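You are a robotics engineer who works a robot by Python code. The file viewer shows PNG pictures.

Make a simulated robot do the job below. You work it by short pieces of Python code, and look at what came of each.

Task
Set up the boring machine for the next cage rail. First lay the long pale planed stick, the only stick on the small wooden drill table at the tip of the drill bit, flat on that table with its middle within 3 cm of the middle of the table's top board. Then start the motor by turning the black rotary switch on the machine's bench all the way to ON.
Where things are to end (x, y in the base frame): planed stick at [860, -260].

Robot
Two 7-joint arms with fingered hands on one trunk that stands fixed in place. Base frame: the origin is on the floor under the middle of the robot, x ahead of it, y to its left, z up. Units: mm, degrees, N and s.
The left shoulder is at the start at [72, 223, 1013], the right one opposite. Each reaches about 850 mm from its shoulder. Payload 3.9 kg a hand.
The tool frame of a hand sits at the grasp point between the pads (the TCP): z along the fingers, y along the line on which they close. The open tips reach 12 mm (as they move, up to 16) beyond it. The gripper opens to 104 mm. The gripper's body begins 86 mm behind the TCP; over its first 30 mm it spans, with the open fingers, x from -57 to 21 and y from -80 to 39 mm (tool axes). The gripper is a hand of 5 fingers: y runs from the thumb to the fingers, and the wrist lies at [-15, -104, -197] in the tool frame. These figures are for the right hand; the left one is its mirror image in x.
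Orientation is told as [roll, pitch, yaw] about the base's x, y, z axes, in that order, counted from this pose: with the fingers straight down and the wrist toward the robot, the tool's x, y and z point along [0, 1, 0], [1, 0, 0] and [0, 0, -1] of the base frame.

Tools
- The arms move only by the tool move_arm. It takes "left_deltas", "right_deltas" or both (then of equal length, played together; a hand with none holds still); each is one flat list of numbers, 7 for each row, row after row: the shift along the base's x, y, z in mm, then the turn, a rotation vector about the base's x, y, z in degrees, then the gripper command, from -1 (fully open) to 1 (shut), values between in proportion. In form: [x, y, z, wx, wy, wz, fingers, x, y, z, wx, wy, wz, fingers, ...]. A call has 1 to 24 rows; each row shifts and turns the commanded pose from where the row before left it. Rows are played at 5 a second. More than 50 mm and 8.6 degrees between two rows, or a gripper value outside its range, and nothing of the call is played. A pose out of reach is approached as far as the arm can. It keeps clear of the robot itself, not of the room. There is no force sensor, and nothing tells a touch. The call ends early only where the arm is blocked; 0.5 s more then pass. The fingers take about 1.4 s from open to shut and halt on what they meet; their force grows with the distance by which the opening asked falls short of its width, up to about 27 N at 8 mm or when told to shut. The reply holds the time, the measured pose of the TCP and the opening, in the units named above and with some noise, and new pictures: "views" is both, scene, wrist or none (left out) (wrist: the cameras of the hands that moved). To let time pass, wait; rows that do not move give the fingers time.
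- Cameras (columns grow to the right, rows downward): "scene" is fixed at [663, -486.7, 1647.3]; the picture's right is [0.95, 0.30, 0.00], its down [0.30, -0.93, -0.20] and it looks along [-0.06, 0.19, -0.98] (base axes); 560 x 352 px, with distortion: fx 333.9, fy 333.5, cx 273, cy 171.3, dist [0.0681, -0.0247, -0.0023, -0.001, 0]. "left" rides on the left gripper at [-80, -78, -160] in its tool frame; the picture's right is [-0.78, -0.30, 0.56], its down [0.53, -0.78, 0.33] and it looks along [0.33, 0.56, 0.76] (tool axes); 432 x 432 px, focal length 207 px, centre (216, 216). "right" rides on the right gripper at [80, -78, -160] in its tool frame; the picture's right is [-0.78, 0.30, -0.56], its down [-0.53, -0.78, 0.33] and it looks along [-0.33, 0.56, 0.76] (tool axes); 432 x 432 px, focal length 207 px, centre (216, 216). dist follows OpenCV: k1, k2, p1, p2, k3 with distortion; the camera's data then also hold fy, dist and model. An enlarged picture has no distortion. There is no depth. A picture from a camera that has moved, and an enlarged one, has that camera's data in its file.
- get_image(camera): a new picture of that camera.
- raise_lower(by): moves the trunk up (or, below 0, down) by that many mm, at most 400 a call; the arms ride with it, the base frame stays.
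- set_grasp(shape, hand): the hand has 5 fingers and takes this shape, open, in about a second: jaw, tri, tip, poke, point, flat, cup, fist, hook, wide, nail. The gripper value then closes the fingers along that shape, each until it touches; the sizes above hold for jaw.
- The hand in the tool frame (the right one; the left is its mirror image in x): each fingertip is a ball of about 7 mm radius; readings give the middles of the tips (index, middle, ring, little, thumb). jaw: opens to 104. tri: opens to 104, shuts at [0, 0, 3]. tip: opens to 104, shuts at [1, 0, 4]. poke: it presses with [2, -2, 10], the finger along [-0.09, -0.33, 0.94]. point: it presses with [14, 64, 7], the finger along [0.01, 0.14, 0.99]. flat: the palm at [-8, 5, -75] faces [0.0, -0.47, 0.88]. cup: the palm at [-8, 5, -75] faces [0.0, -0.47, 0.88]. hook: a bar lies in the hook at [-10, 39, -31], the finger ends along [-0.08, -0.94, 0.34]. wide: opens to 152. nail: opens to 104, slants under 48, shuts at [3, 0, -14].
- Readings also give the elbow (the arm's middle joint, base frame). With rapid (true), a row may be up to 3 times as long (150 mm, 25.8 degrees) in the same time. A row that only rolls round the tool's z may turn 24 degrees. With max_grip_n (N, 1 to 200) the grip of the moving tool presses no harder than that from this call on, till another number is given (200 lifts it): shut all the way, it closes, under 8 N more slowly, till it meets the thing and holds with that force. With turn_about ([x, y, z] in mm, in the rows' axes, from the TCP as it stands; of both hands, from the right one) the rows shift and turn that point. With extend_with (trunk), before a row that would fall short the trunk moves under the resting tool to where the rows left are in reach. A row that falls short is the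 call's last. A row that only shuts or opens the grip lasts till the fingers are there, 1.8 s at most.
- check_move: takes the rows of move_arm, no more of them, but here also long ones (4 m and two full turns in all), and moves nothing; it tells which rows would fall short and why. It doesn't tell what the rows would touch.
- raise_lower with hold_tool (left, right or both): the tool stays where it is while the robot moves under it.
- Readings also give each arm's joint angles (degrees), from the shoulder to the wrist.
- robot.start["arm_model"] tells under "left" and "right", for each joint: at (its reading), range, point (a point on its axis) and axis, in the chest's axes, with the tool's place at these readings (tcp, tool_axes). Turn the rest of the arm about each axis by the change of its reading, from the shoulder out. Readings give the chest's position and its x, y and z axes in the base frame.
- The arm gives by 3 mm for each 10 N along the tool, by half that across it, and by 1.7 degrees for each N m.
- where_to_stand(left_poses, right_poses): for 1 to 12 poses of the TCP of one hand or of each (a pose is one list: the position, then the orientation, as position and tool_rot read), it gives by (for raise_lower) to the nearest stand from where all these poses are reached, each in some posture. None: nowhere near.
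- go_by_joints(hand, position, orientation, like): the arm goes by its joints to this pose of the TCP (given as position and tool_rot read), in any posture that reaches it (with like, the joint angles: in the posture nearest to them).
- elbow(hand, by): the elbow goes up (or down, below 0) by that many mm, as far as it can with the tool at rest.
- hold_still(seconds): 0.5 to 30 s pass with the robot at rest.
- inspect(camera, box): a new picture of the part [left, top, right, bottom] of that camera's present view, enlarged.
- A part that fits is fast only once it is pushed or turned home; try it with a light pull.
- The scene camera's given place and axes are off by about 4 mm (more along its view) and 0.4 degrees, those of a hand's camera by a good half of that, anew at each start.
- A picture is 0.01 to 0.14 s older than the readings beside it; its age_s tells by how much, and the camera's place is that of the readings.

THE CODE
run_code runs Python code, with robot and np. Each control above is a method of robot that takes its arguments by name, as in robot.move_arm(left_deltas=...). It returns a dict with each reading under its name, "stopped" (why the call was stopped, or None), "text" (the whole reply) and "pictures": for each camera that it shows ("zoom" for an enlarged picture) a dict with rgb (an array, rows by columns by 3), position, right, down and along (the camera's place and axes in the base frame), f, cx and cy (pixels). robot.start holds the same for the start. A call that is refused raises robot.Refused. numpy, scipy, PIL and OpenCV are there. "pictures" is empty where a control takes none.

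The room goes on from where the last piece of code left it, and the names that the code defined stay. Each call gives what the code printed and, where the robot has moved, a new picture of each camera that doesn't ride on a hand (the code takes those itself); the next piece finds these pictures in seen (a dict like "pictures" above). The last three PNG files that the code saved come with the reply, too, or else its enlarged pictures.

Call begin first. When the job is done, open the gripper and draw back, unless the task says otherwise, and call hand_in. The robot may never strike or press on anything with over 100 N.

Request:
begin()

```text
The code runs in /workdir/runs/start0.
time_s: 0.0
left_position: [602.6, -9.5, 911.4]
left_tool_rot: [0.1, 0.1, 0.0]
left_width: 103.6
left_shape: jaw
left_fingertips: [[-5.7, 57.5, 2.7], [10.9, 59.4, 3.7], [27.8, 60.8, 0.3], [43.5, 56.7, -18.8], [-0.2, -58.6, 2.4]]
left_joint angles: [82.1, -0.6, -41.3, 86.3, 21.8, -110.7, 44.8]
left_elbow: [386.1, 205.5, 911.3]
right_position: [339.5, -356.9, 734.0]
right_tool_rot: [0.1, 0.2, 0.0]
right_width: 103.8
right_shape: jaw
right_fingertips: [[5.7, 57.7, 3.9], [-10.9, 59.3, 4.2], [-28.0, 58.4, 0.4], [-43.1, 57.1, -18.6], [-0.3, -58.4, 2.2]]
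right_joint angles: [-28.8, 55.3, 35.1, 144.0, 47.7, -71.2, 29.9]
right_elbow: [-33.5, -497.0, 872.3]
trunk travel left (down, up): [-142.0, 249.0]
chest position: [35.2, -2.5, 1020.4]
chest axes: [[0.9755, 0.0002, -0.22], [0.0002, 1.0, 0.0019], [0.22, -0.0019, 0.9755]]
at 0 s; pictures: scene
```

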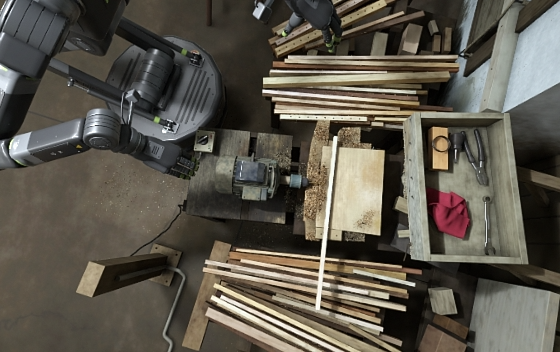

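```python
import json
from PIL import Image
print({k:v for k,v in robot.start.items() if k not in('pictures',)})
def save(p,name,scale=1):
    im=Image.fromarray(np.asarray(p['rgb']).astype(np.uint8))
    if scale!=1: im=im.resize((int(im.width*scale),int(im.height*scale)),Image.LANCZOS)
    im.save(name)
r=robot.inspect(camera='scene',box=[170,100,410,320]); z=r['pictures']['zoom']; print({k:v for k,v in z.items() if k!='rgb'}, z['rgb'].shape); save(z,'z1.png')
r=robot.get_image(camera='left'); pl=r['pictures']['left']; save(pl,'l.png',2)
r=robot.get_image(camera='right'); pr=r['pictures']['right']; save(pr,'r.png',2)
print({k:v for k,v in pr.items() if k!='rgb'})
print({k:v for k,v in robot.start['pictures']['scene'].items() if k!='rgb'})
```

```text
{'stopped': None, 'text': 'time_s: 0.0\nleft_position: [602.6, -9.5, 911.4]\nleft_tool_rot: [0.1, 0.1, 0.0]\nleft_width: 103.6\nleft_shape: jaw\nleft_fingertips: [[-5.7, 57.5, 2.7], [10.9, 59.4, 3.7], [27.8, 60.8, 0.3], [43.5, 56.7, -18.8], [-0.2, -58.6, 2.4]]\nleft_joint angles: [82.1, -0.6, -41.3, 86.3, 21.8, -110.7, 44.8]\nleft_elbow: [386.1, 205.5, 911.3]\nright_position: [339.5, -356.9, 734.0]\nright_tool_rot: [0.1, 0.2, 0.0]\nright_width: 103.8\nright_shape: jaw\nright_fingertips: [[5.7, 57.7, 3.9], [-10.9, 59.3, 4.2], [-28.0, 58.4, 0.4], [-43.1, 57.1, -18.6], [-0.3, -58.4, 2.2]]\nright_joint angles: [-28.8, 55.3, 35.1, 144.0, 47.7, -71.2, 29.9]\nright_elbow: [-33.5, -497.0, 872.3]\ntrunk travel left (down, up): [-142.0, 249.0]\nchest position: [35.2, -2.5, 1020.4]\nchest axes: [[0.9755, 0.0002, -0.22], [0.0002, 1.0, 0.0019], [0.22, -0.0019, 0.9755]]', 'time_s': 0.0, 'left_position': [602.6, -9.5, 911.4], 'left_tool_rot': [0.1, 0.1, 0.0], 'left_width': 103.6, 'left_shape': 'jaw', 'left_fingertips': [[-5.7, 57.5, 2.7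], [10.9, 59.4, 3.7], [27.8, 60.8, 0.3], [43.5, 56.7, -18.8], [-0.2, -58.6, 2.4]], 'left_joint angles': [82.1, -0.6, -41.3, 86.3, 21.8, -110.7, 44.8], 'left_elbow': [386.1, 205.5, 911.3], 'right_position': [339.5, -356.9, 734.0], 'right_tool_rot': [0.1, 0.2, 0.0], 'right_width': 103.8, 'right_shape': 'jaw', 'right_fingertips': [[5.7, 57.7, 3.9], [-10.9, 59.3, 4.2], [-28.0, 58.4, 0.4], [-43.1, 57.1, -18.6], [-0.3, -58.4, 2.2]], 'right_joint angles': [-28.8, 55.3, 35.1, 144.0, 47.7, -71.2, 29.9], 'right_elbow': [-33.5, -497.0, 872.3], 'trunk travel left (down, up)': [-142.0, 249.0], 'chest position': [35.2, -2.5, 1020.4], 'chest axes': [[0.9755, 0.0002, -0.22], [0.0002, 1.0, 0.0019], [0.22, -0.0019, 0.9755]], 'arm_model': {'left': {'at': [82.07, -0.57, -41.29, 86.35, 21.84, -110.69, 44.84], 'range': [[-66.0, 170.0], [-23.0, 147.0], [-147.0, 147.0], [2.0, 144.0], [-164.0, 164.0], [-115.0, 115.0], [-172.0, 172.0]], 'point': [[38.6, 155.5, 0.1], [38.6, 225.0, 0.0], [136.0, 223.9, -13.5], [365.1, 208.3, -29.9], [400.1, 145.3, 37.7], [432.7, 10.0, 189.1], [474.7, 9.9, 153.5]], 'axis': [[-0.0004, -1.0, 0.0019], [0.1367, 0.0018, 0.9906], [-0.9906, 0.0107, 0.1367], [-0.098, -0.7525, -0.6512], [-0.1588, 0.6578, -0.7362], [-0.4564, -0.7102, -0.5361], [-0.7629, 0.0023, 0.6465]], 'slides': [False, False, False, False, False, False, False], 'tcp': [578.0, -5.5, 19.7], 'tool_axes': [[0.0007, 1.0, -0.0027], [0.9755, -0.0001, 0.2202], [0.2202, -0.0028, -0.9755]]}, 'right': {'at': [-28.78, 55.34, 35.09, 143.97, 47.69, -71.19, 29.85], 'range': [[-66.0, 170.0], [-23.0, 147.0], [-147.0, 147.0], [2.0, 144.0], [-164.0, 164.0], [-115.0, 115.0], [-172.0, 172.0]], 'point': [[38.5, -151.6, 0.7], [38.5, -221.1, 0.8], [11.6, -302.0, -48.1], [-32.2, -497.4, -161.7], [55.0, -466.6, -127.0], [214.7, -369.2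, -41.5], [256.6, -369.2, -77.2]], 'axis': [[-0.0004, -1.0, 0.0019], [-0.8771, 0.0013, 0.4802], [-0.2735, -0.8233, -0.4973], [-0.1812, -0.4637, 0.8673], [0.7768, 0.4734, 0.4154], [0.3241, -0.866, 0.3809], [0.7616, 0.0, -0.648]], 'slides': [False, False, False, False, False, False, False], 'tcp': [359.7, -354.3, -211.3], 'tool_axes': [[-0.0018, 1.0, -0.002], [0.9759, 0.0022, 0.2183], [0.2183, -0.0016, -0.9759]]}}}
{'position': array([ 663. , -486.7, 1647.3]), 'right': array([0.9528, 0.3036, 0.    ]), 'down': array([ 0.2975, -0.9336, -0.1999]), 'along': array([-0.0607,  0.1905, -0.9798]), 'f': 534.6, 'cx': 253.2, 'cy': 113.7, 'age_s': 0.132} (350, 560, 3)
{'position': array([ 263.5, -277.4,  893.1]), 'right': array([ 0.2994, -0.7767,  0.5543]), 'down': array([-0.7774, -0.5354, -0.3304]), 'along': array([ 0.5533, -0.3319, -0.764 ]), 'f': 206.9, 'cx': 216.0, 'cy': 216.0, 'age_s': 0.111}
{'position': array([ 663. , -486.7, 1647.3]), 'right': array([0.9528, 0.3036, 0.    ]), 'down': array([ 0.2975, -0.9336, -0.1999]), 'along': array([-0.0607,  0.1905, -0.9798]), 'f': 333.9, 'cx': 273.0, 'cy': 171.3, 'fy': 333.5, 'dist': array([ 0.0681, -0.0247, -0.0023, -0.001 ,  0.    ]), 'model': 'radial', 'age_s': 0.132}
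at 0 s; pictures: z1.png, l.png, r.png
```

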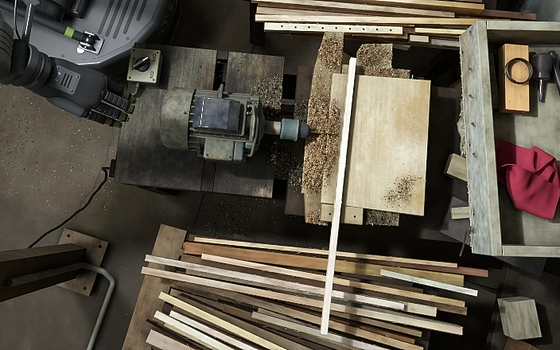

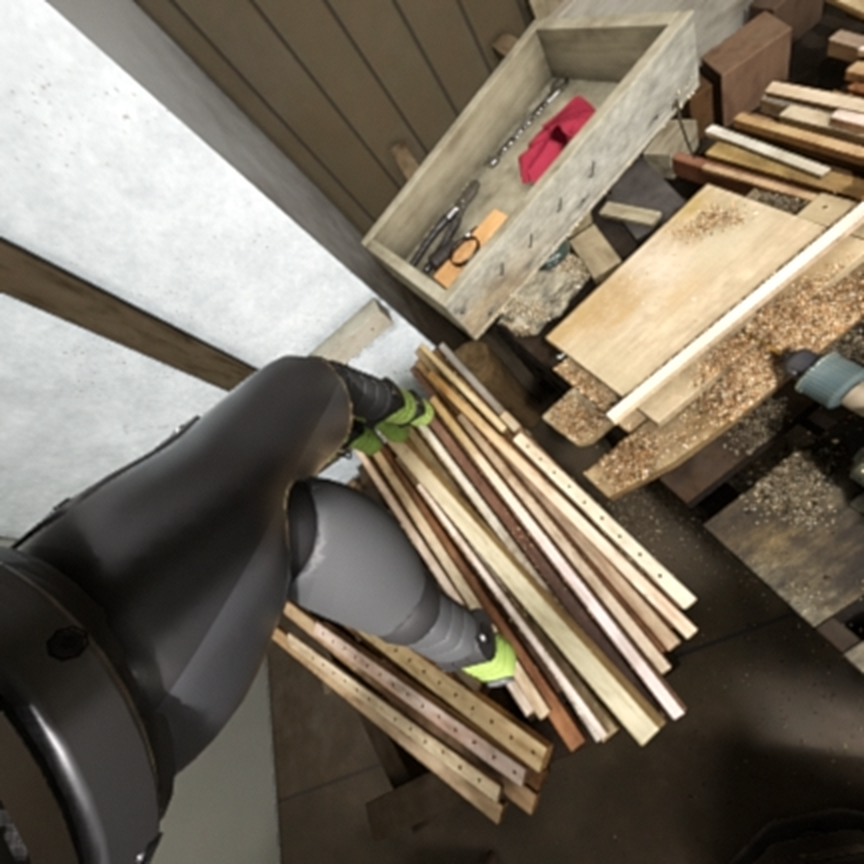

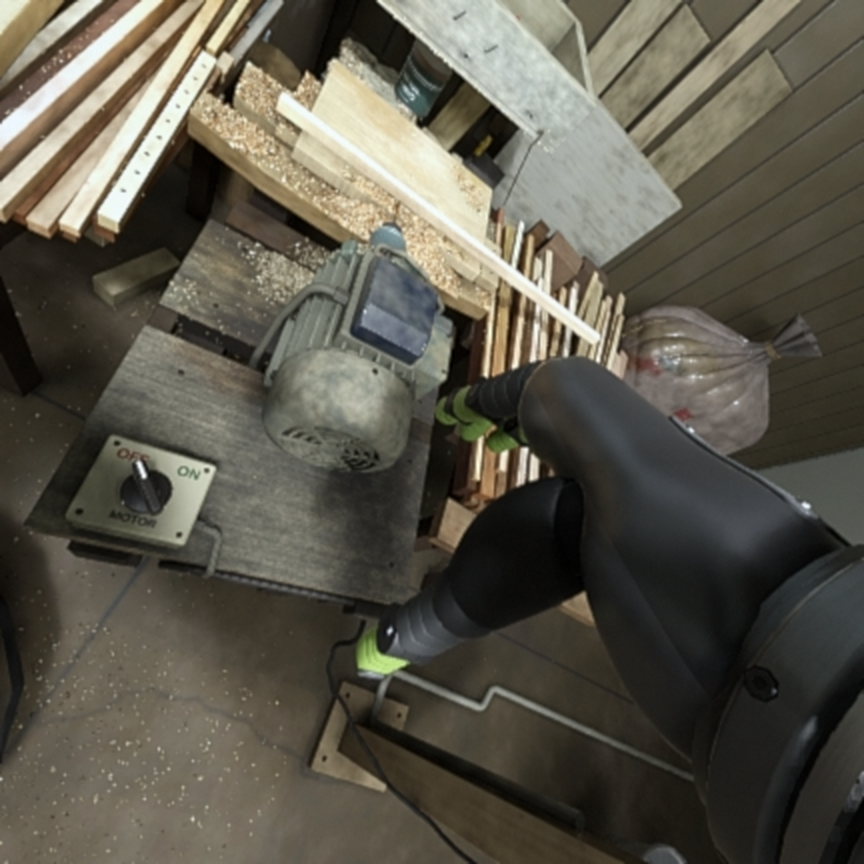

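```python
import cv2
def ray(p,u,v):
    if 'dist' in p and p.get('dist') is not None:
        K=np.array([[p['f'],0,p['cx']],[0,p.get('fy',p['f']),p['cy']],[0,0,1.]])
        x,y=cv2.undistortPoints(np.array([[[u,v]]],float),K,np.array(p['dist'],float))[0,0]
    else:
        x,y=(u-p['cx'])/p['f'],(v-p['cy'])/p['f']
    d=np.array(p['along'])+x*np.array(p['right'])+y*np.array(p['down'])
    return np.array(p['position'],float),d/np.linalg.norm(d)
def atz(p,u,v,z):
    o,d=ray(p,u,v); return o+d*(z-o[2])/d[2]
def tri(*obs):
    A=np.zeros((3,3));b=np.zeros(3);rs=[]
    for p,u,v in obs:
        o,d=ray(p,u,v);M=np.eye(3)-np.outer(d,d);A+=M;b+=M@o;rs.append((o,M))
    X=np.linalg.solve(A,b)
    return X.round(1),[round(float(np.linalg.norm(M@(X-o))),1) for o,M in rs]
def proj(p,X):
    d=np.array(X,float)-p['position']; x=d@p['right']/(d@p['along']); y=d@p['down']/(d@p['along'])
    if 'dist' in p and p.get('dist') is not None:
        k1,k2,p1,p2,k3=p['dist']; r2=x*x+y*y; s=1+k1*r2+k2*r2*r2+k3*r2**3
        x,y=x*s+2*p1*x*y+p2*(r2+2*x*x), y*s+p1*(r2+2*y*y)+2*p2*x*y
    return np.array([p['cx']+p['f']*x,p['cy']+p.get('fy',p['f'])*y])
def zoom(cam,box,name,scale=1):
    z=robot.inspect(camera=cam,box=box)['pictures']['zoom']; save(z,name,scale); return z
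zs=zoom('scene',[280,115,420,245],'zs.png',2); print(zs['rgb'].shape)
zr=zoom('right',[80,10,310,190],'zr.png',2); print(zr['rgb'].shape)
zl=zoom('left',[260,70,432,260],'zl.png',2); print(zl['rgb'].shape)
```

```text
(350, 560, 3)
(432, 432, 3)
(432, 432, 3)
at 0 s; pictures: zs.png, zr.png, zl.png
```

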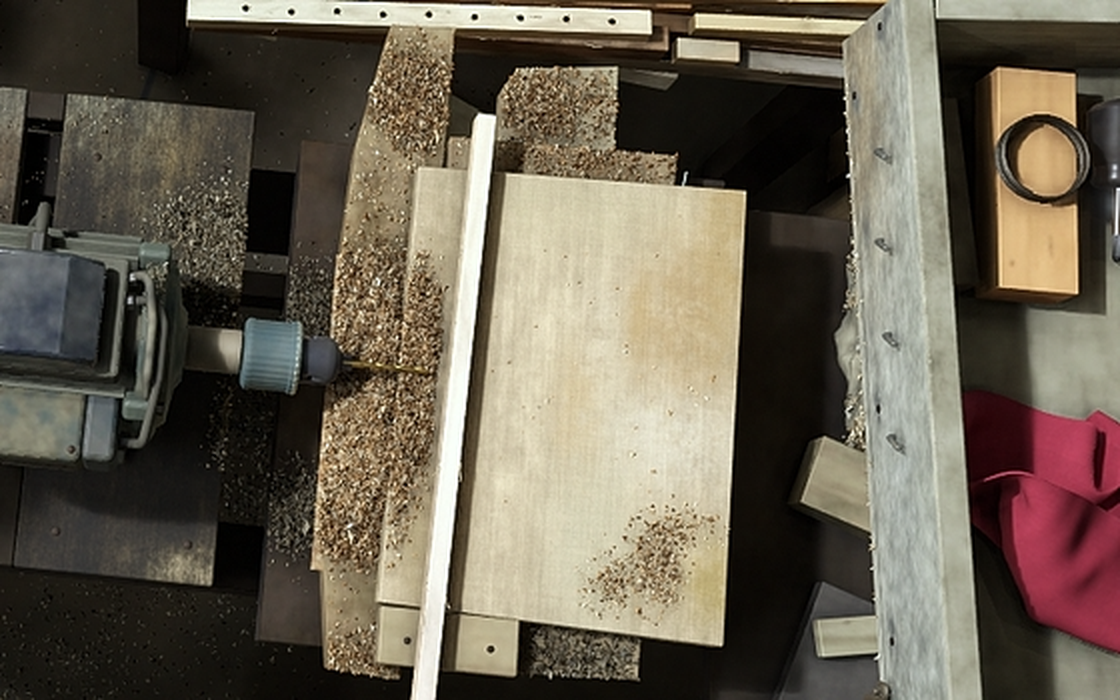

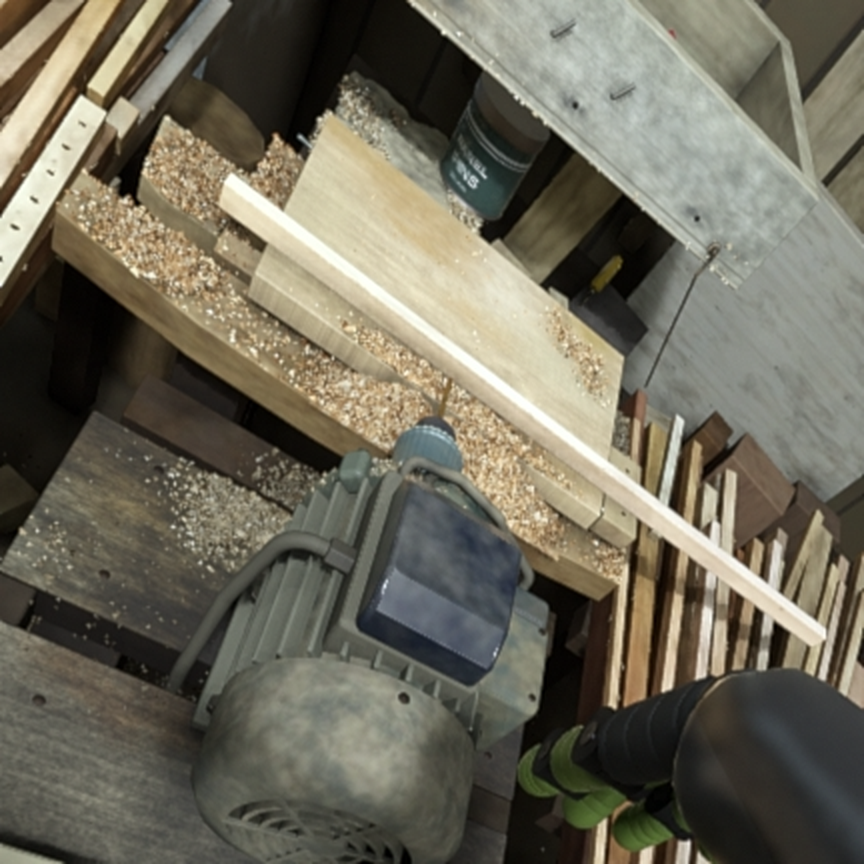

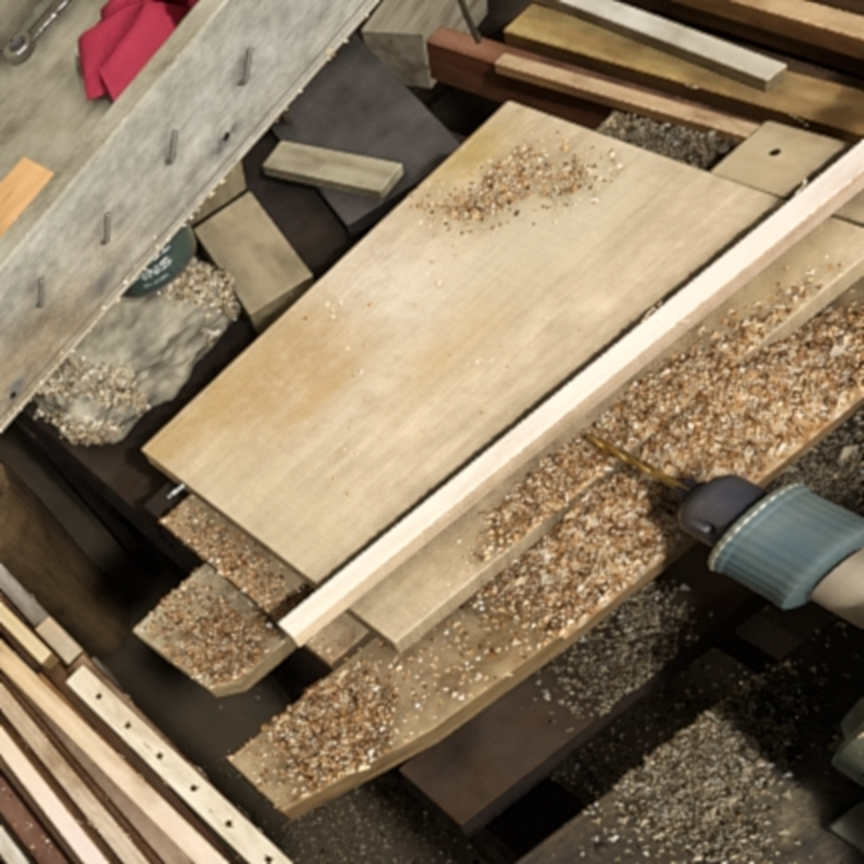

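```python
def T(*obs): return tri(*[(p,u/2,v/2) for p,u,v in obs])
C1=T((zs,746,190),(zr,330,113),(zl,143,450));print('far-left',C1)
C2=T((zs,723,646),(zr,624,357),(zl,509,101));print('far-right',C2)
C3=T((zs,415,167),(zr,250,287),(zl,399,642));print('near-left',C3)
C4=T((zs,378,602),(zr,598,514));print('near-right',C4)
print('stick left end',T((zs,487,115),(zr,228,179),(zl,288,630)))
sc=robot.start['pictures']['scene']
z2=zoom('scene',[270,240,380,320],'z2.png',2)
z3=zoom('right',[20,200,130,300],'z3.png',2)
z4=zoom('scene',[175,115,245,165],'z4.png',2)
```

```text
far-left (array([928.7, -91.5, 555.7]), [1.5, 1.8, 2.9])
far-right (array([ 983.7, -368.4,  555.3]), [1.4, 1.9, 2.6])
near-left (array([ 728.6, -139.5,  548.1]), [1.2, 0.8, 1.3])
near-right (array([ 782.2, -405.1,  555. ]), [2.0, 2.0])
stick left end (array([759.3, -99.4, 571. ]), [1.6, 1.1, 2.3])
at 0 s; pictures: z2.png, z3.png, z4.png
```

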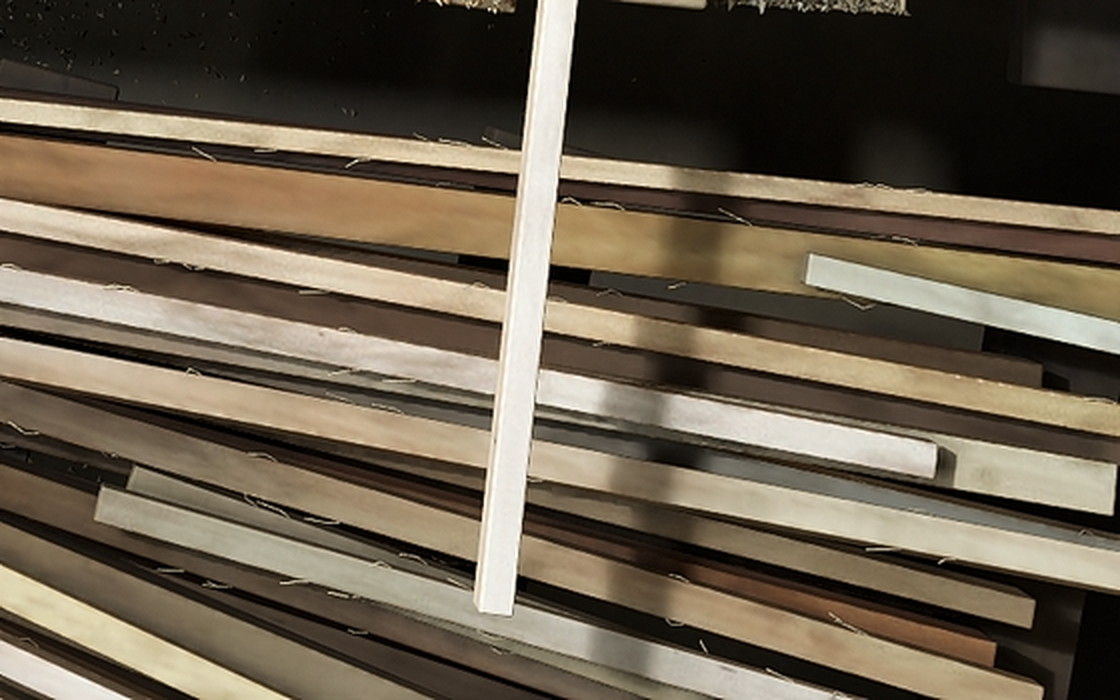

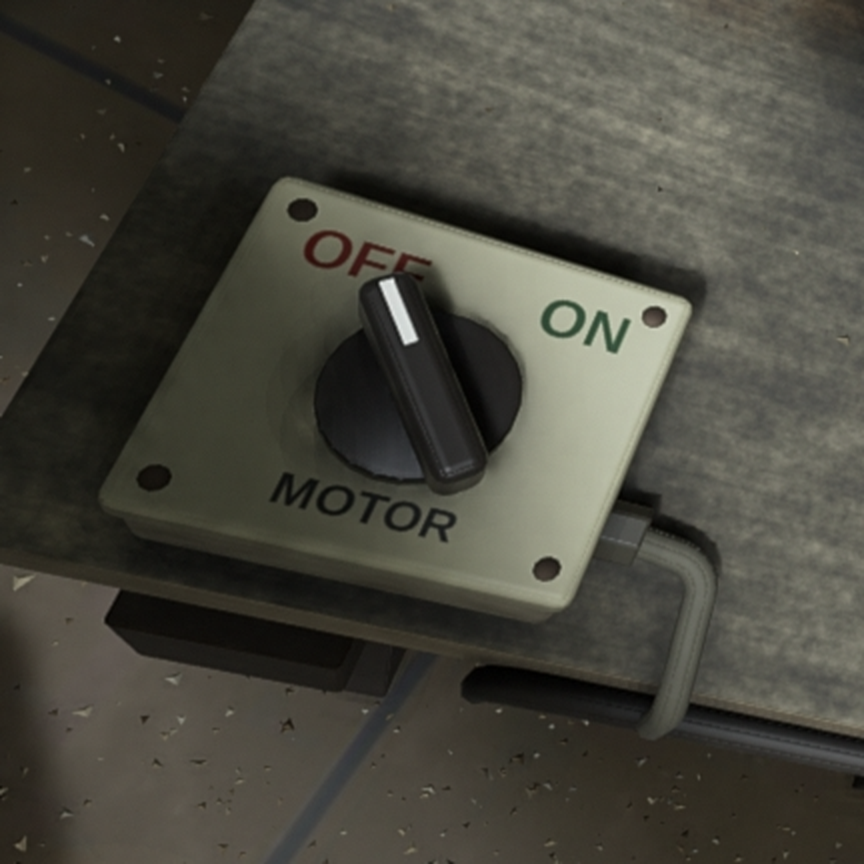

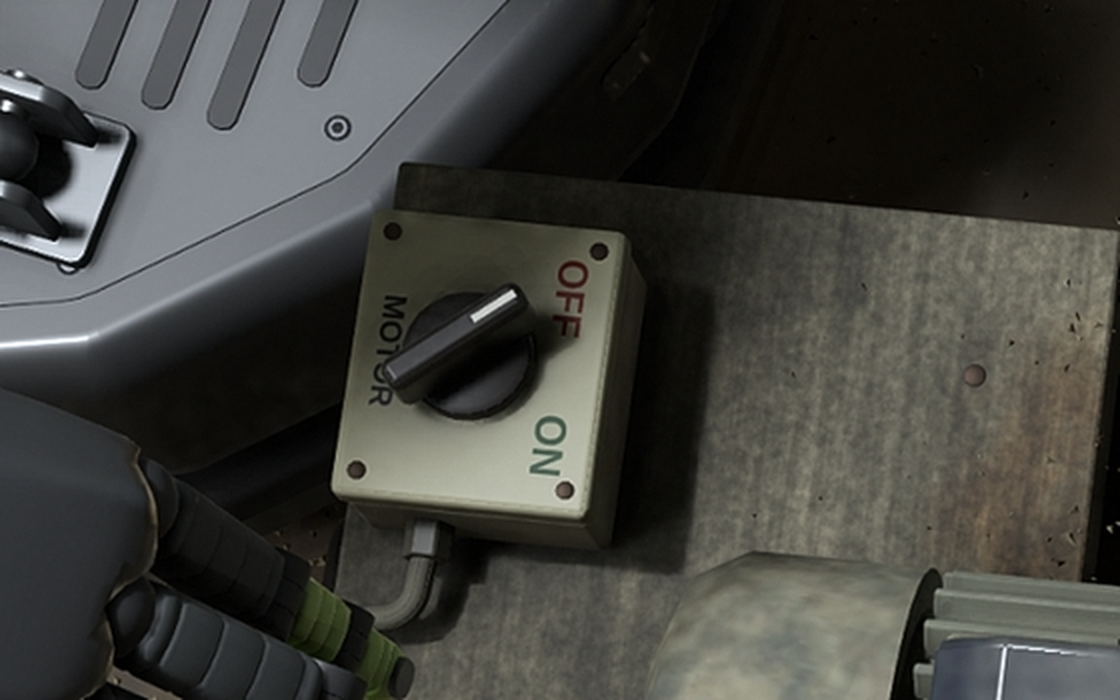

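```python
print('stick right end',T((z2,496,613),(zr,820,634)))
for n,a,b in [('s1',(302,209),(599,251)),('s2',(654,317),(565,490)),('s3',(546,569),(356,469)),('s4',(153,477),(393,231)),('mark tip',(387,280),(513,293)),('mark in',(410,343),(474,318)),('tail',(458,472),(391,374))]:
    print(n,T((z3,*a),(z4,*b)))
print('drill tip',T((zs,432,373),(zl,588,435)))
print('chuck', T((zs,343,364),(zl,685,486)))
for u,v in [(474,115),(496,115),(439,400),(464,400),(420,610),(447,612)]: print(atz(zs,u/2,v/2,572).round(1))
for u,v in [(478,612),(513,613),(545,0),(577,0),(538,0)]: print(atz(z2,u/2,v/2,572).round(1))
print('box corner near-left top', T((zs,845,40),(zl,0,0)))
```

```text
stick right end (array([ 856.2, -641.7,  566.2]), [2.2, 2.2])
s1 (array([ 354.5, -204.2,  535.4]), [0.2, 0.2])
s2 (array([ 367.1, -264.2,  534.6]), [0.3, 0.3])
s3 (array([ 316.7, -274.8,  535.6]), [0.4, 0.4])
s4 (array([ 304.3, -215. ,  536.1]), [0.2, 0.2])
mark tip (array([ 344.6, -226.3,  558.2]), [0.2, 0.2])
mark in (array([ 337.3, -235. ,  556.8]), [0.0, 0.0])
tail (array([ 322.2, -253.7,  554.2]), [0.1, 0.1])
drill tip (array([ 772.4, -265.1,  557.1]), [2.1, 2.1])
chuck (array([ 720.8, -275.7,  561.6]), [0.5, 0.5])
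[ 753.  -102.4  572. ]
[766.1 -98.2 572. ]
[ 781.2 -281.5  572. ]
[ 795.5 -277.   572. ]
[ 804.6 -405.2  572. ]
[ 820.1 -401.5  572. ]
[ 848.1 -644.2  572. ]
[ 859.6 -640.9  572. ]
[ 813.4 -439.6  572. ]
[ 824.3 -436.1  572. ]
[ 811.1 -440.4  572. ]
box corner near-left top (array([ 874.3, -132.2,  879.7]), [4.1, 4.1])
at 0 s; pictures: none, as the robot has not moved
```

```python
print('rail end',T((zs,651,34),(zr,106,112),(zl,88,668)))
print('rail end2',T((zs,651,11),(zr,83,97),(zl,68,680)))
# tray corners
print('tray top near-left',tri((sc,412,113),(pl,363/2,241/2)))
print('tray top near-right',tri((sc,424,260),(pl,690/2,12/2),(pr,597/2,96/2)))
print('tray bottom near-left',tri((zs,845/2,40/2),(pl,476/2,337/2)))
print('tray bottom near-right',tri((sc,411,259),(zr,738/2,287/2)))
for yaw in (10,):
    print(robot.where_to_stand(right_poses=[[807,-371,568,0,0,yaw],[858,-256,568,0,0,yaw],[807,-371,680,0,0,yaw],[858,-256,680,0,0,yaw]])['text'])
z5=zoom('left',[300,190,340,230],'z5.png',2)
z6=zoom('right',[130,20,170,60],'z6.png',2)
z7=zoom('left',[200,150,360,380],'z7.png',2)
```

```text
rail end (array([856.9,  22.6, 481.6]), [3.2, 2.5, 4.9])
rail end2 (array([854.7,  38.5, 481.3]), [1.3, 1.4, 2.5])
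tray top near-left (array([906.8, -39.5, 848.9]), [40.3, 40.3])
tray top near-right (array([1060.1, -408.6,  720.7]), [5.8, 4.5, 6.4])
tray bottom near-left (array([945.9, -11.4, 628. ]), [1.0, 1.0])
tray bottom near-right (array([1062.5, -414.7,  632.9]), [1.7, 1.7])
by: None
at 0 s; pictures: scene, z5.png, z6.png, z7.png
```

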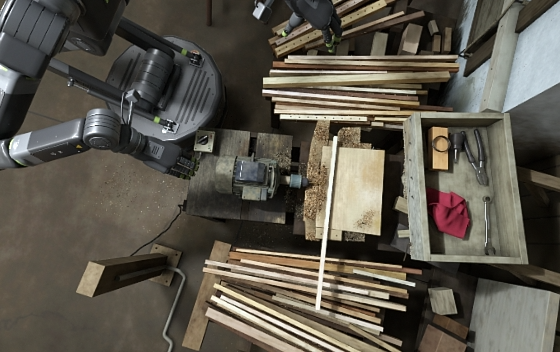

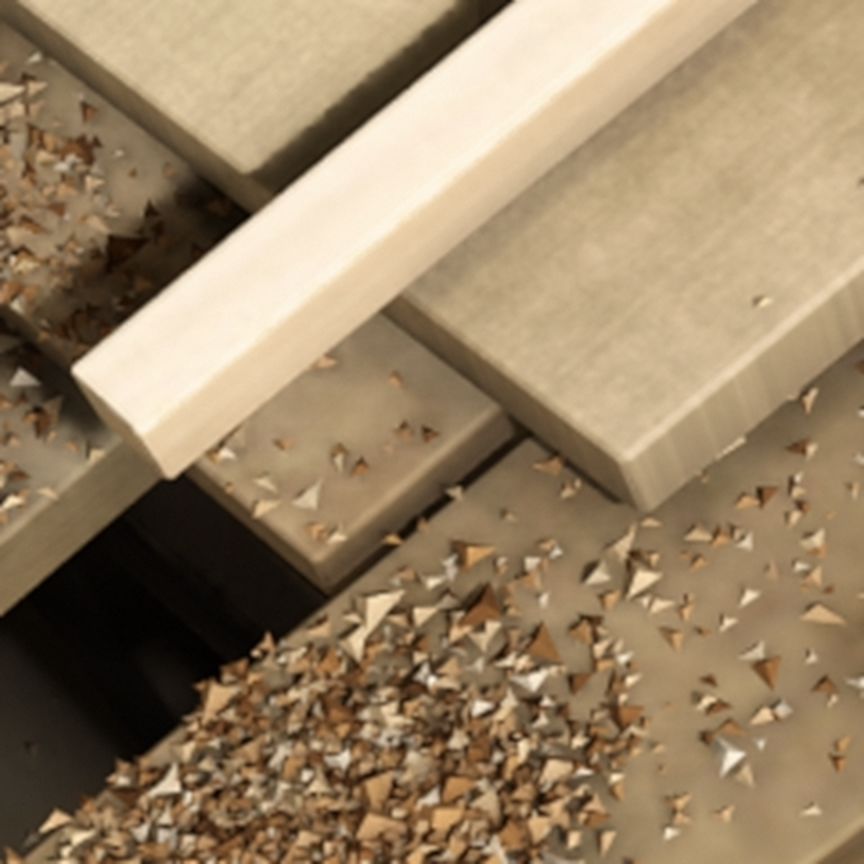

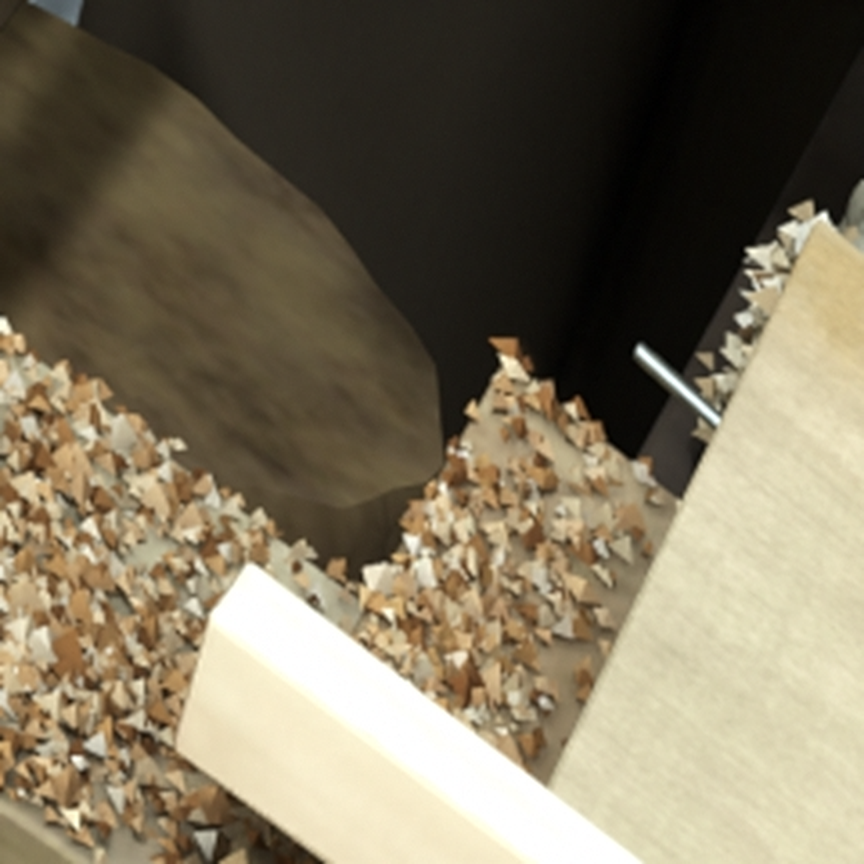

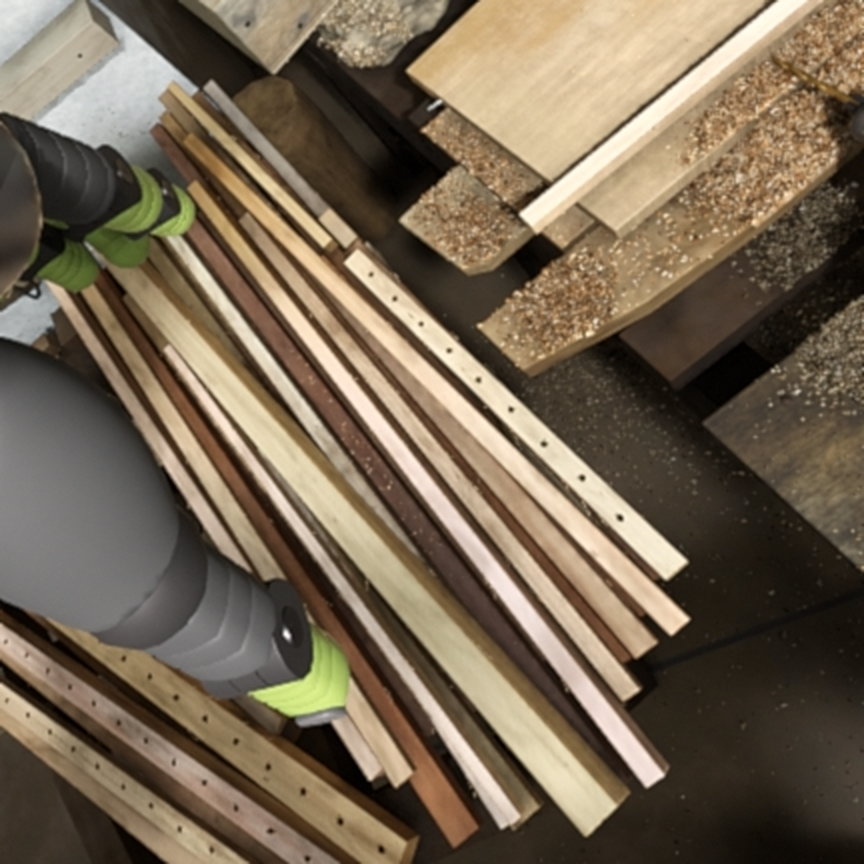

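```python
print('top far',T((z5,73,371),(z6,250,565)))
print('top near',T((z5,140,435),(z6,212,615)))
print('bot near',T((z5,170,479),(z6,176,747)))
z8=zoom('scene',[322,132,352,157],'z8.png',2)
z9=zoom('scene',[310,218,350,246],'z9.png',2)
z10=zoom('right',[125,45,175,95],'z10.png',2)
for pitch in (0,-15,-30,-45):
  for poses in ([[807,-371,568,0,pitch,10]],[[858,-256,572,0,pitch,10]]):
    print(pitch,poses,robot.where_to_stand(right_poses=poses)['text'], robot.where_to_stand(left_poses=poses)['text'])
```

```text
top far (array([761.5, -98.3, 574.4]), [1.2, 1.2])
top near (array([ 750.7, -100.1,  574.3]), [1.1, 1.1])
bot near (array([ 750.6, -100.3,  560. ]), [1.2, 1.2])
0 [[807, -371, 568, 0, 0, 10]] by: None by: None
0 [[858, -256, 572, 0, 0, 10]] by: None by: None
-15 [[807, -371, 568, 0, -15, 10]] by: -100.0 by: None
-15 [[858, -256, 572, 0, -15, 10]] by: None by: None
-30 [[807, -371, 568, 0, -30, 10]] by: -100.0 by: None
-30 [[858, -256, 572, 0, -30, 10]] by: -100.0 by: None
-45 [[807, -371, 568, 0, -45, 10]] by: -100.0 by: None
-45 [[858, -256, 572, 0, -45, 10]] by: -100.0 by: None
at 0 s; pictures: scene, z8.png, z9.png, z10.png
```

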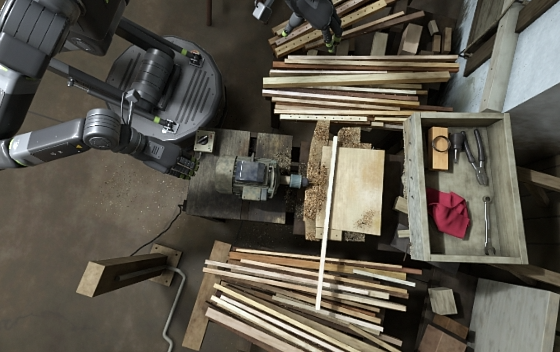

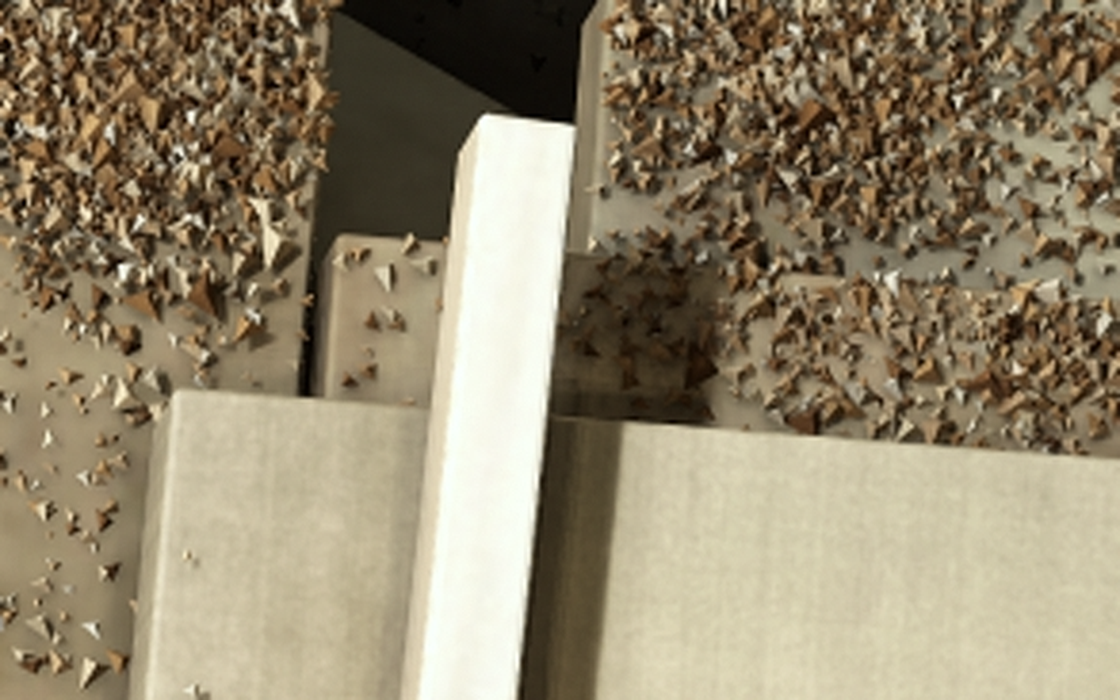

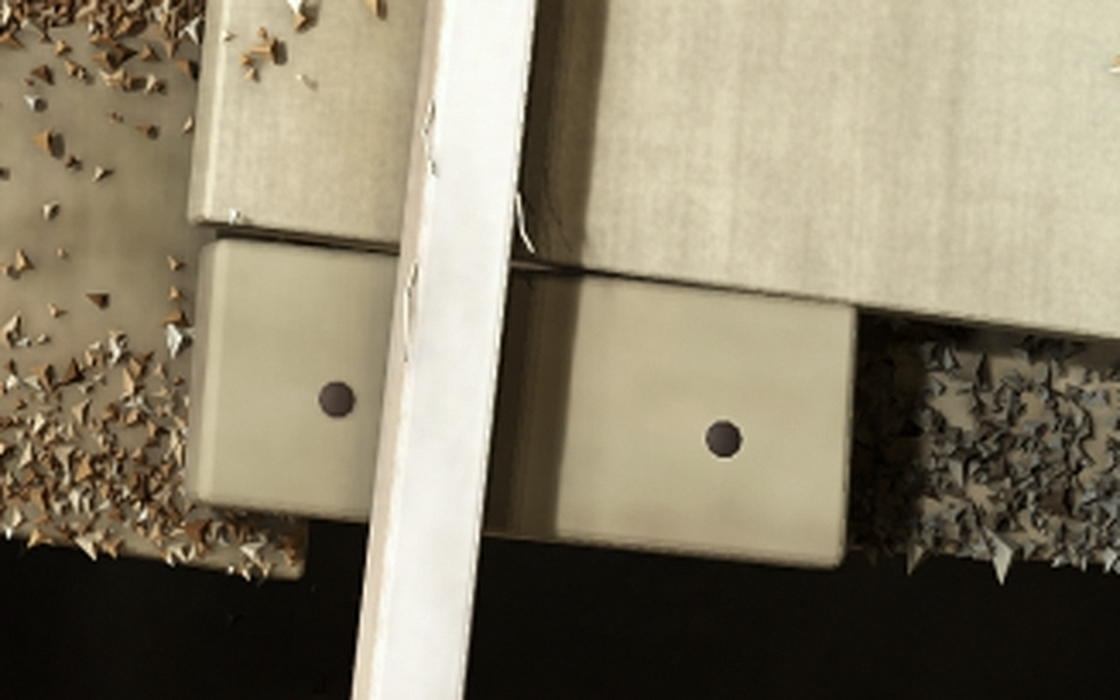

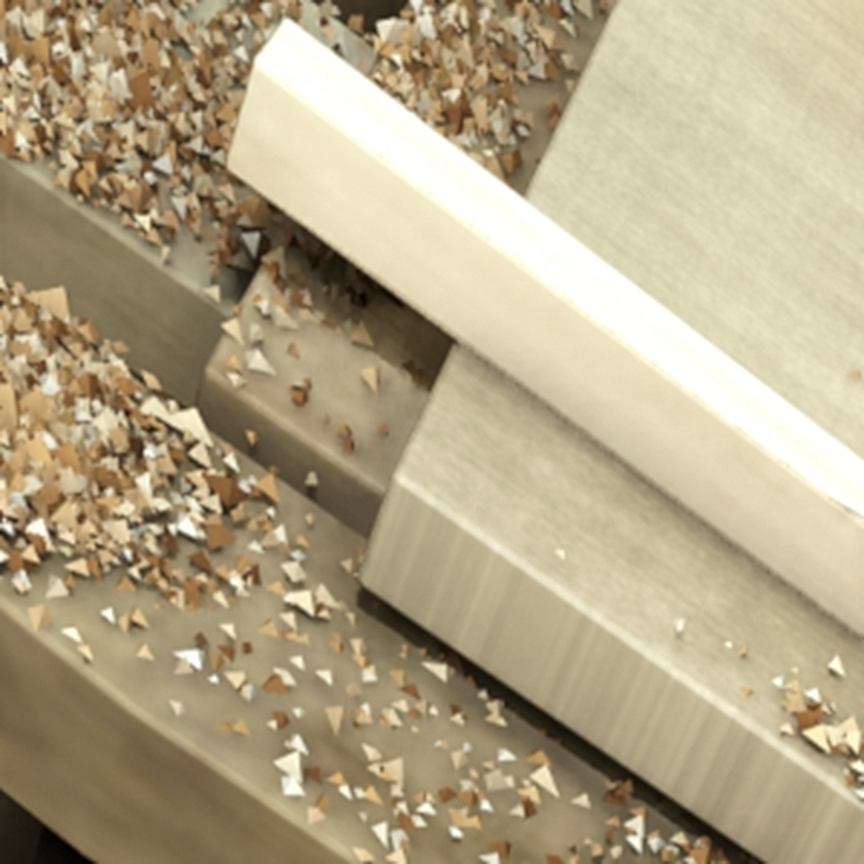

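```python
print('top far',T((z5,73,371),(z6,250,565),(z8,576,125)))
print('top near',T((z5,140,435),(z6,212,615),(z8,483,115)))
print('bot near',T((z5,170,479),(z6,176,747),(z8,458,156)))
print('board corner',T((z5,627,460),(z10,397,478),(z8,176,391)))
print(atz(z9,190/2,220/2,556))
for u,v in [(576,125),(483,115),(520,690),(425,690)]: print(atz(z8,u/2,v/2,571).round(1))
print(robot.check_move(right_deltas=[300,0,100,0,0,0,-1])['text'])
```

```text
top far (array([764.9, -97.9, 571.4]), [2.4, 1.3, 1.5])
top near (array([753.9, -99.8, 571.3]), [2.4, 1.3, 1.5])
bot near (array([ 753.8, -100.2,  556.8]), [2.4, 1.3, 1.6])
board corner (array([ 729.2, -139.2,  555.5]), [2.3, 1.1, 1.5])
[ 780.07816495 -407.24583804  556.        ]
[766.4 -98.1 571. ]
[ 755.4 -100.3  571. ]
[ 778.7 -167.6  571. ]
[ 767.9 -171.   571. ]
every row is in reach
right fingertips at the last pose, as now bent (base frame): [[697.0, -350.0, 832.0], [698.0, -367.0, 831.0], [698.0, -384.0, 835.0], [697.0, -399.0, 854.0], [580.0, -356.0, 833.0]]
at 0 s; pictures: scene
```

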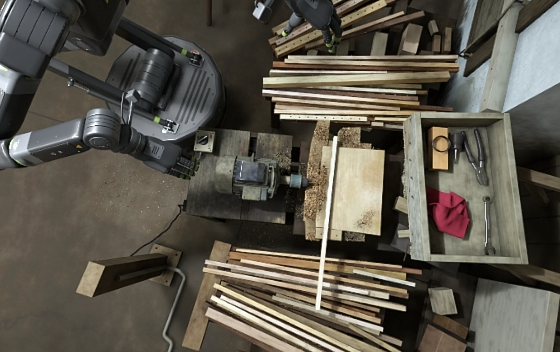

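```python
print('post base',atz(sc,165,262,10).round())
o=atz(sc,163,263,10)
for z in (300,400,500,600,700,800): print(z,atz(sc,92,278,z).round())
zm=zoom('scene',[205,140,315,215],'zm.png',2)
zm2=zoom('right',[120,110,240,240],'zm2.png',2)
```

```text
post base [ 211. -737.   10.]
300 [  53. -827.  300.]
400 [  98. -802.  400.]
500 [ 143. -777.  500.]
600 [ 188. -751.  600.]
700 [ 234. -726.  700.]
800 [ 279. -701.  800.]
at 0 s; pictures: zm.png, zm2.png
```

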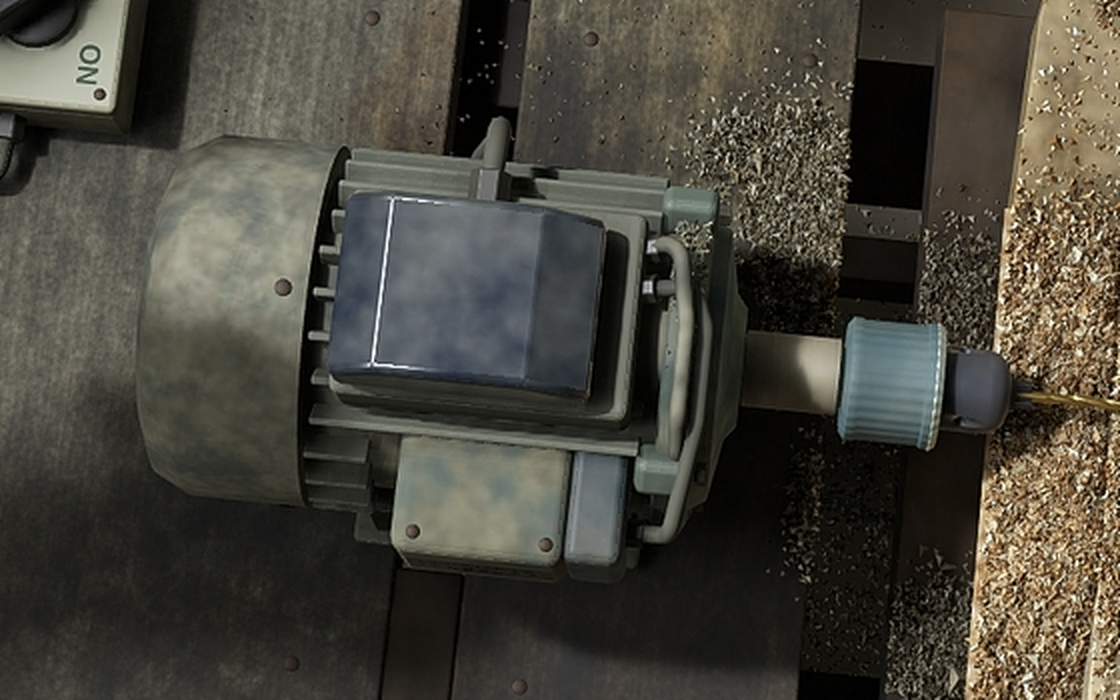

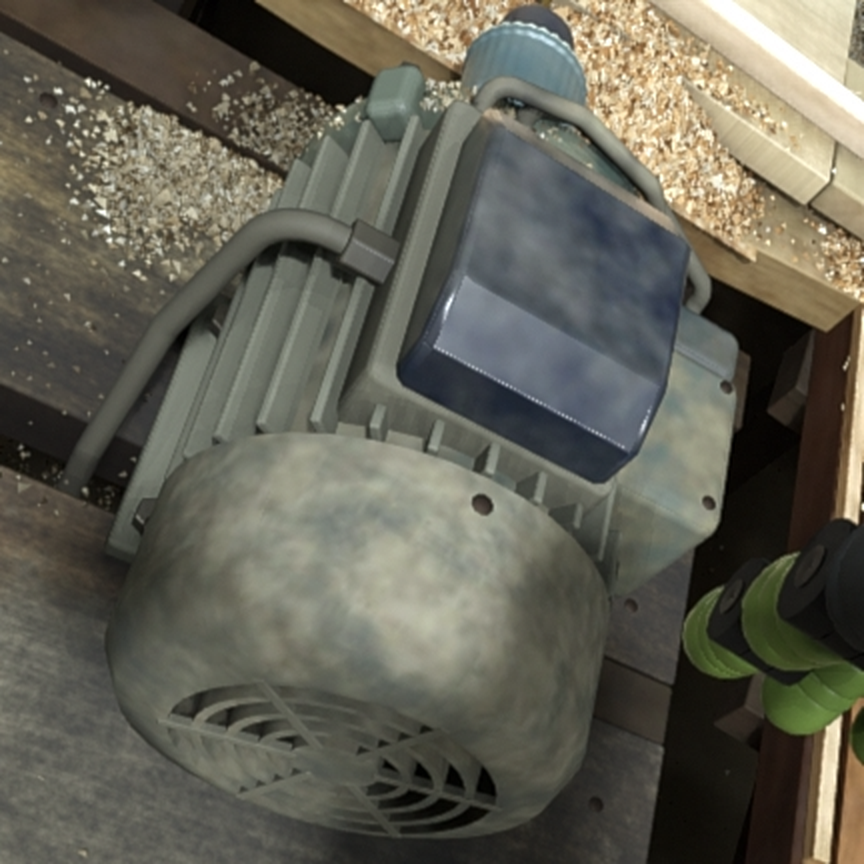

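```python
from scipy.spatial.transform import Rotation as Rot
print('term box top',T((zm,394,199),(zm2,465,275)),T((zm,375,362),(zm2,660,385)))
print('screw',T((zm,283,287),(zm2,482,503)))
print('bench screw',T((zm,292,663),(zm2,596,803)))
R0=np.array([[0,1,0],[1,0,0],[0,0,-1]],float).T
def Rof(rpy): return Rot.from_euler('xyz',rpy,degrees=True)
state={}
def upd(r):
    for k,v in r.items():
        if k not in('pictures','text'): state[k]=v
    return r
upd(robot.start)
cmd={'right':[np.array(state['right_position']),Rof(state['right_tool_rot']),-1.],'left':[np.array(state['left_position']),Rof(state['left_tool_rot']),-1.]}
def rows_to(hand,pos,rpy=None,g=None,step=40,astep=7,start=None):
    p0,r0,g0=start or cmd[hand]
    r1=r0 if rpy is None else (rpy if isinstance(rpy,Rot) else Rof(rpy))
    dp=np.array(pos,float)-p0; w=(r1*r0.inv()).as_rotvec(degrees=True)
    n=int(max(1,np.ceil(np.linalg.norm(dp)/step),np.ceil(np.linalg.norm(w)/astep)))
    g=g0 if g is None else g
    return [list(dp/n)+list(w/n)+[g] for _ in range(n)],[np.array(pos,float),r1,g]
def show(r,hand='right'):
    print('stopped',r.get('stopped'),'|',r.get(hand+'_position'),r.get(hand+'_tool_rot'),'w',r.get(hand+'_width'),'elbow',r.get(hand+'_elbow'),'j',r.get(hand+'_joint angles'),'t',r.get('time_s'))
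def go(pos,rpy=None,g=None,hand='right',step=40,astep=7,views='none',**kw):
    rows,new=rows_to(hand,pos,rpy,g,step,astep)
    for i in range(0,len(rows),24):
        r=upd(robot.move_arm(**{hand+'_deltas':[float(x) for row in rows[i:i+24] for x in row]},views=views,**kw))
        if r.get('stopped'):
            print(r['text']); break
    cmd[hand]=new
    show(r,hand); return r
def chk(pos,rpy=None,hand='right'):
    rows,new=rows_to(hand,pos,rpy,None,60,15)
    return robot.check_move(**{hand+'_deltas':[float(x) for row in rows for x in row]})['text']
def sync(hand='right'):
    cmd[hand][0]=np.array(state[hand+'_position']);cmd[hand][1]=Rof(state[hand+'_tool_rot'])
print(chk([400,-357,880]))
r=go([360,-357,830])
r=go([560,-357,900],[0,-15,10])
print(r['text'])
```

```text
term box top (array([ 503. , -292.8,  655.8]), [0.1, 0.1]) (array([ 514.5, -346.2,  655.8]), [0.2, 0.2])
screw (array([ 473. , -326.9,  627.9]), [0.4, 0.4])
bench screw (array([ 498. , -438.3,  493.7]), [1.0, 1.0])
every row is in reach
right fingertips at the last pose, as now bent (base frame): [[458.0, -350.0, 878.0], [459.0, -367.0, 877.0], [459.0, -384.0, 881.0], [457.0, -399.0, 900.0], [341.0, -356.0, 879.0]]
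stopped None | [348.2, -359.7, 765.4] [0.2, 0.2, 0.0] w 103.8 elbow [-14.6, -510.8, 879.1] j [-25.6, 59.4, 39.6, 144.1, 54.4, -75.7, 31.5] t 1.6
stopped None | [548.5, -362.0, 835.7] [0.3, -14.7, 9.8] w 103.7 elbow [142.9, -530.1, 1093.4] j [-18.8, 107.8, 19.4, 114.9, 60.4, -27.3, 48.7] t 3.2
time_s: 3.2
left_position: [602.3, -9.2, 911.4]
left_tool_rot: [0.1, 0.1, 0.0]
left_width: 103.6
left_shape: jaw
left_fingertips: [[-5.7, 57.5, 2.7], [10.9, 59.4, 3.7], [27.8, 60.8, 0.3], [43.5, 56.7, -18.8], [-0.2, -58.6, 2.4]]
left_joint angles: [82.2, -0.6, -41.3, 86.7, 21.9, -111.1, 44.9]
left_elbow: [385.8, 206.1, 912.2]
right_position: [548.5, -362.0, 835.7]
right_tool_rot: [0.3, -14.7, 9.8]
right_width: 103.7
right_shape: jaw
right_fingertips: [[5.7, 57.7, 3.9], [-10.9, 59.3, 4.2], [-28.0, 58.4, 0.4], [-43.1, 57.1, -18.6], [-0.3, -58.4, 2.2]]
right_joint angles: [-18.8, 107.8, 19.4, 114.9, 60.4, -27.3, 48.7]
right_elbow: [142.9, -530.1, 1093.4]
right joints allow a turn about the tool's z of: [150.0, 0.0]
trunk travel left (down, up): [-142.0, 249.0]
chest position: [36.9, -1.5, 1021.1]
chest axes: [[0.9751, 0.0004, -0.2218], [0.0001, 1.0, 0.0021], [0.2218, -0.002, 0.9751]]
at 3 s; pictures: scene
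```

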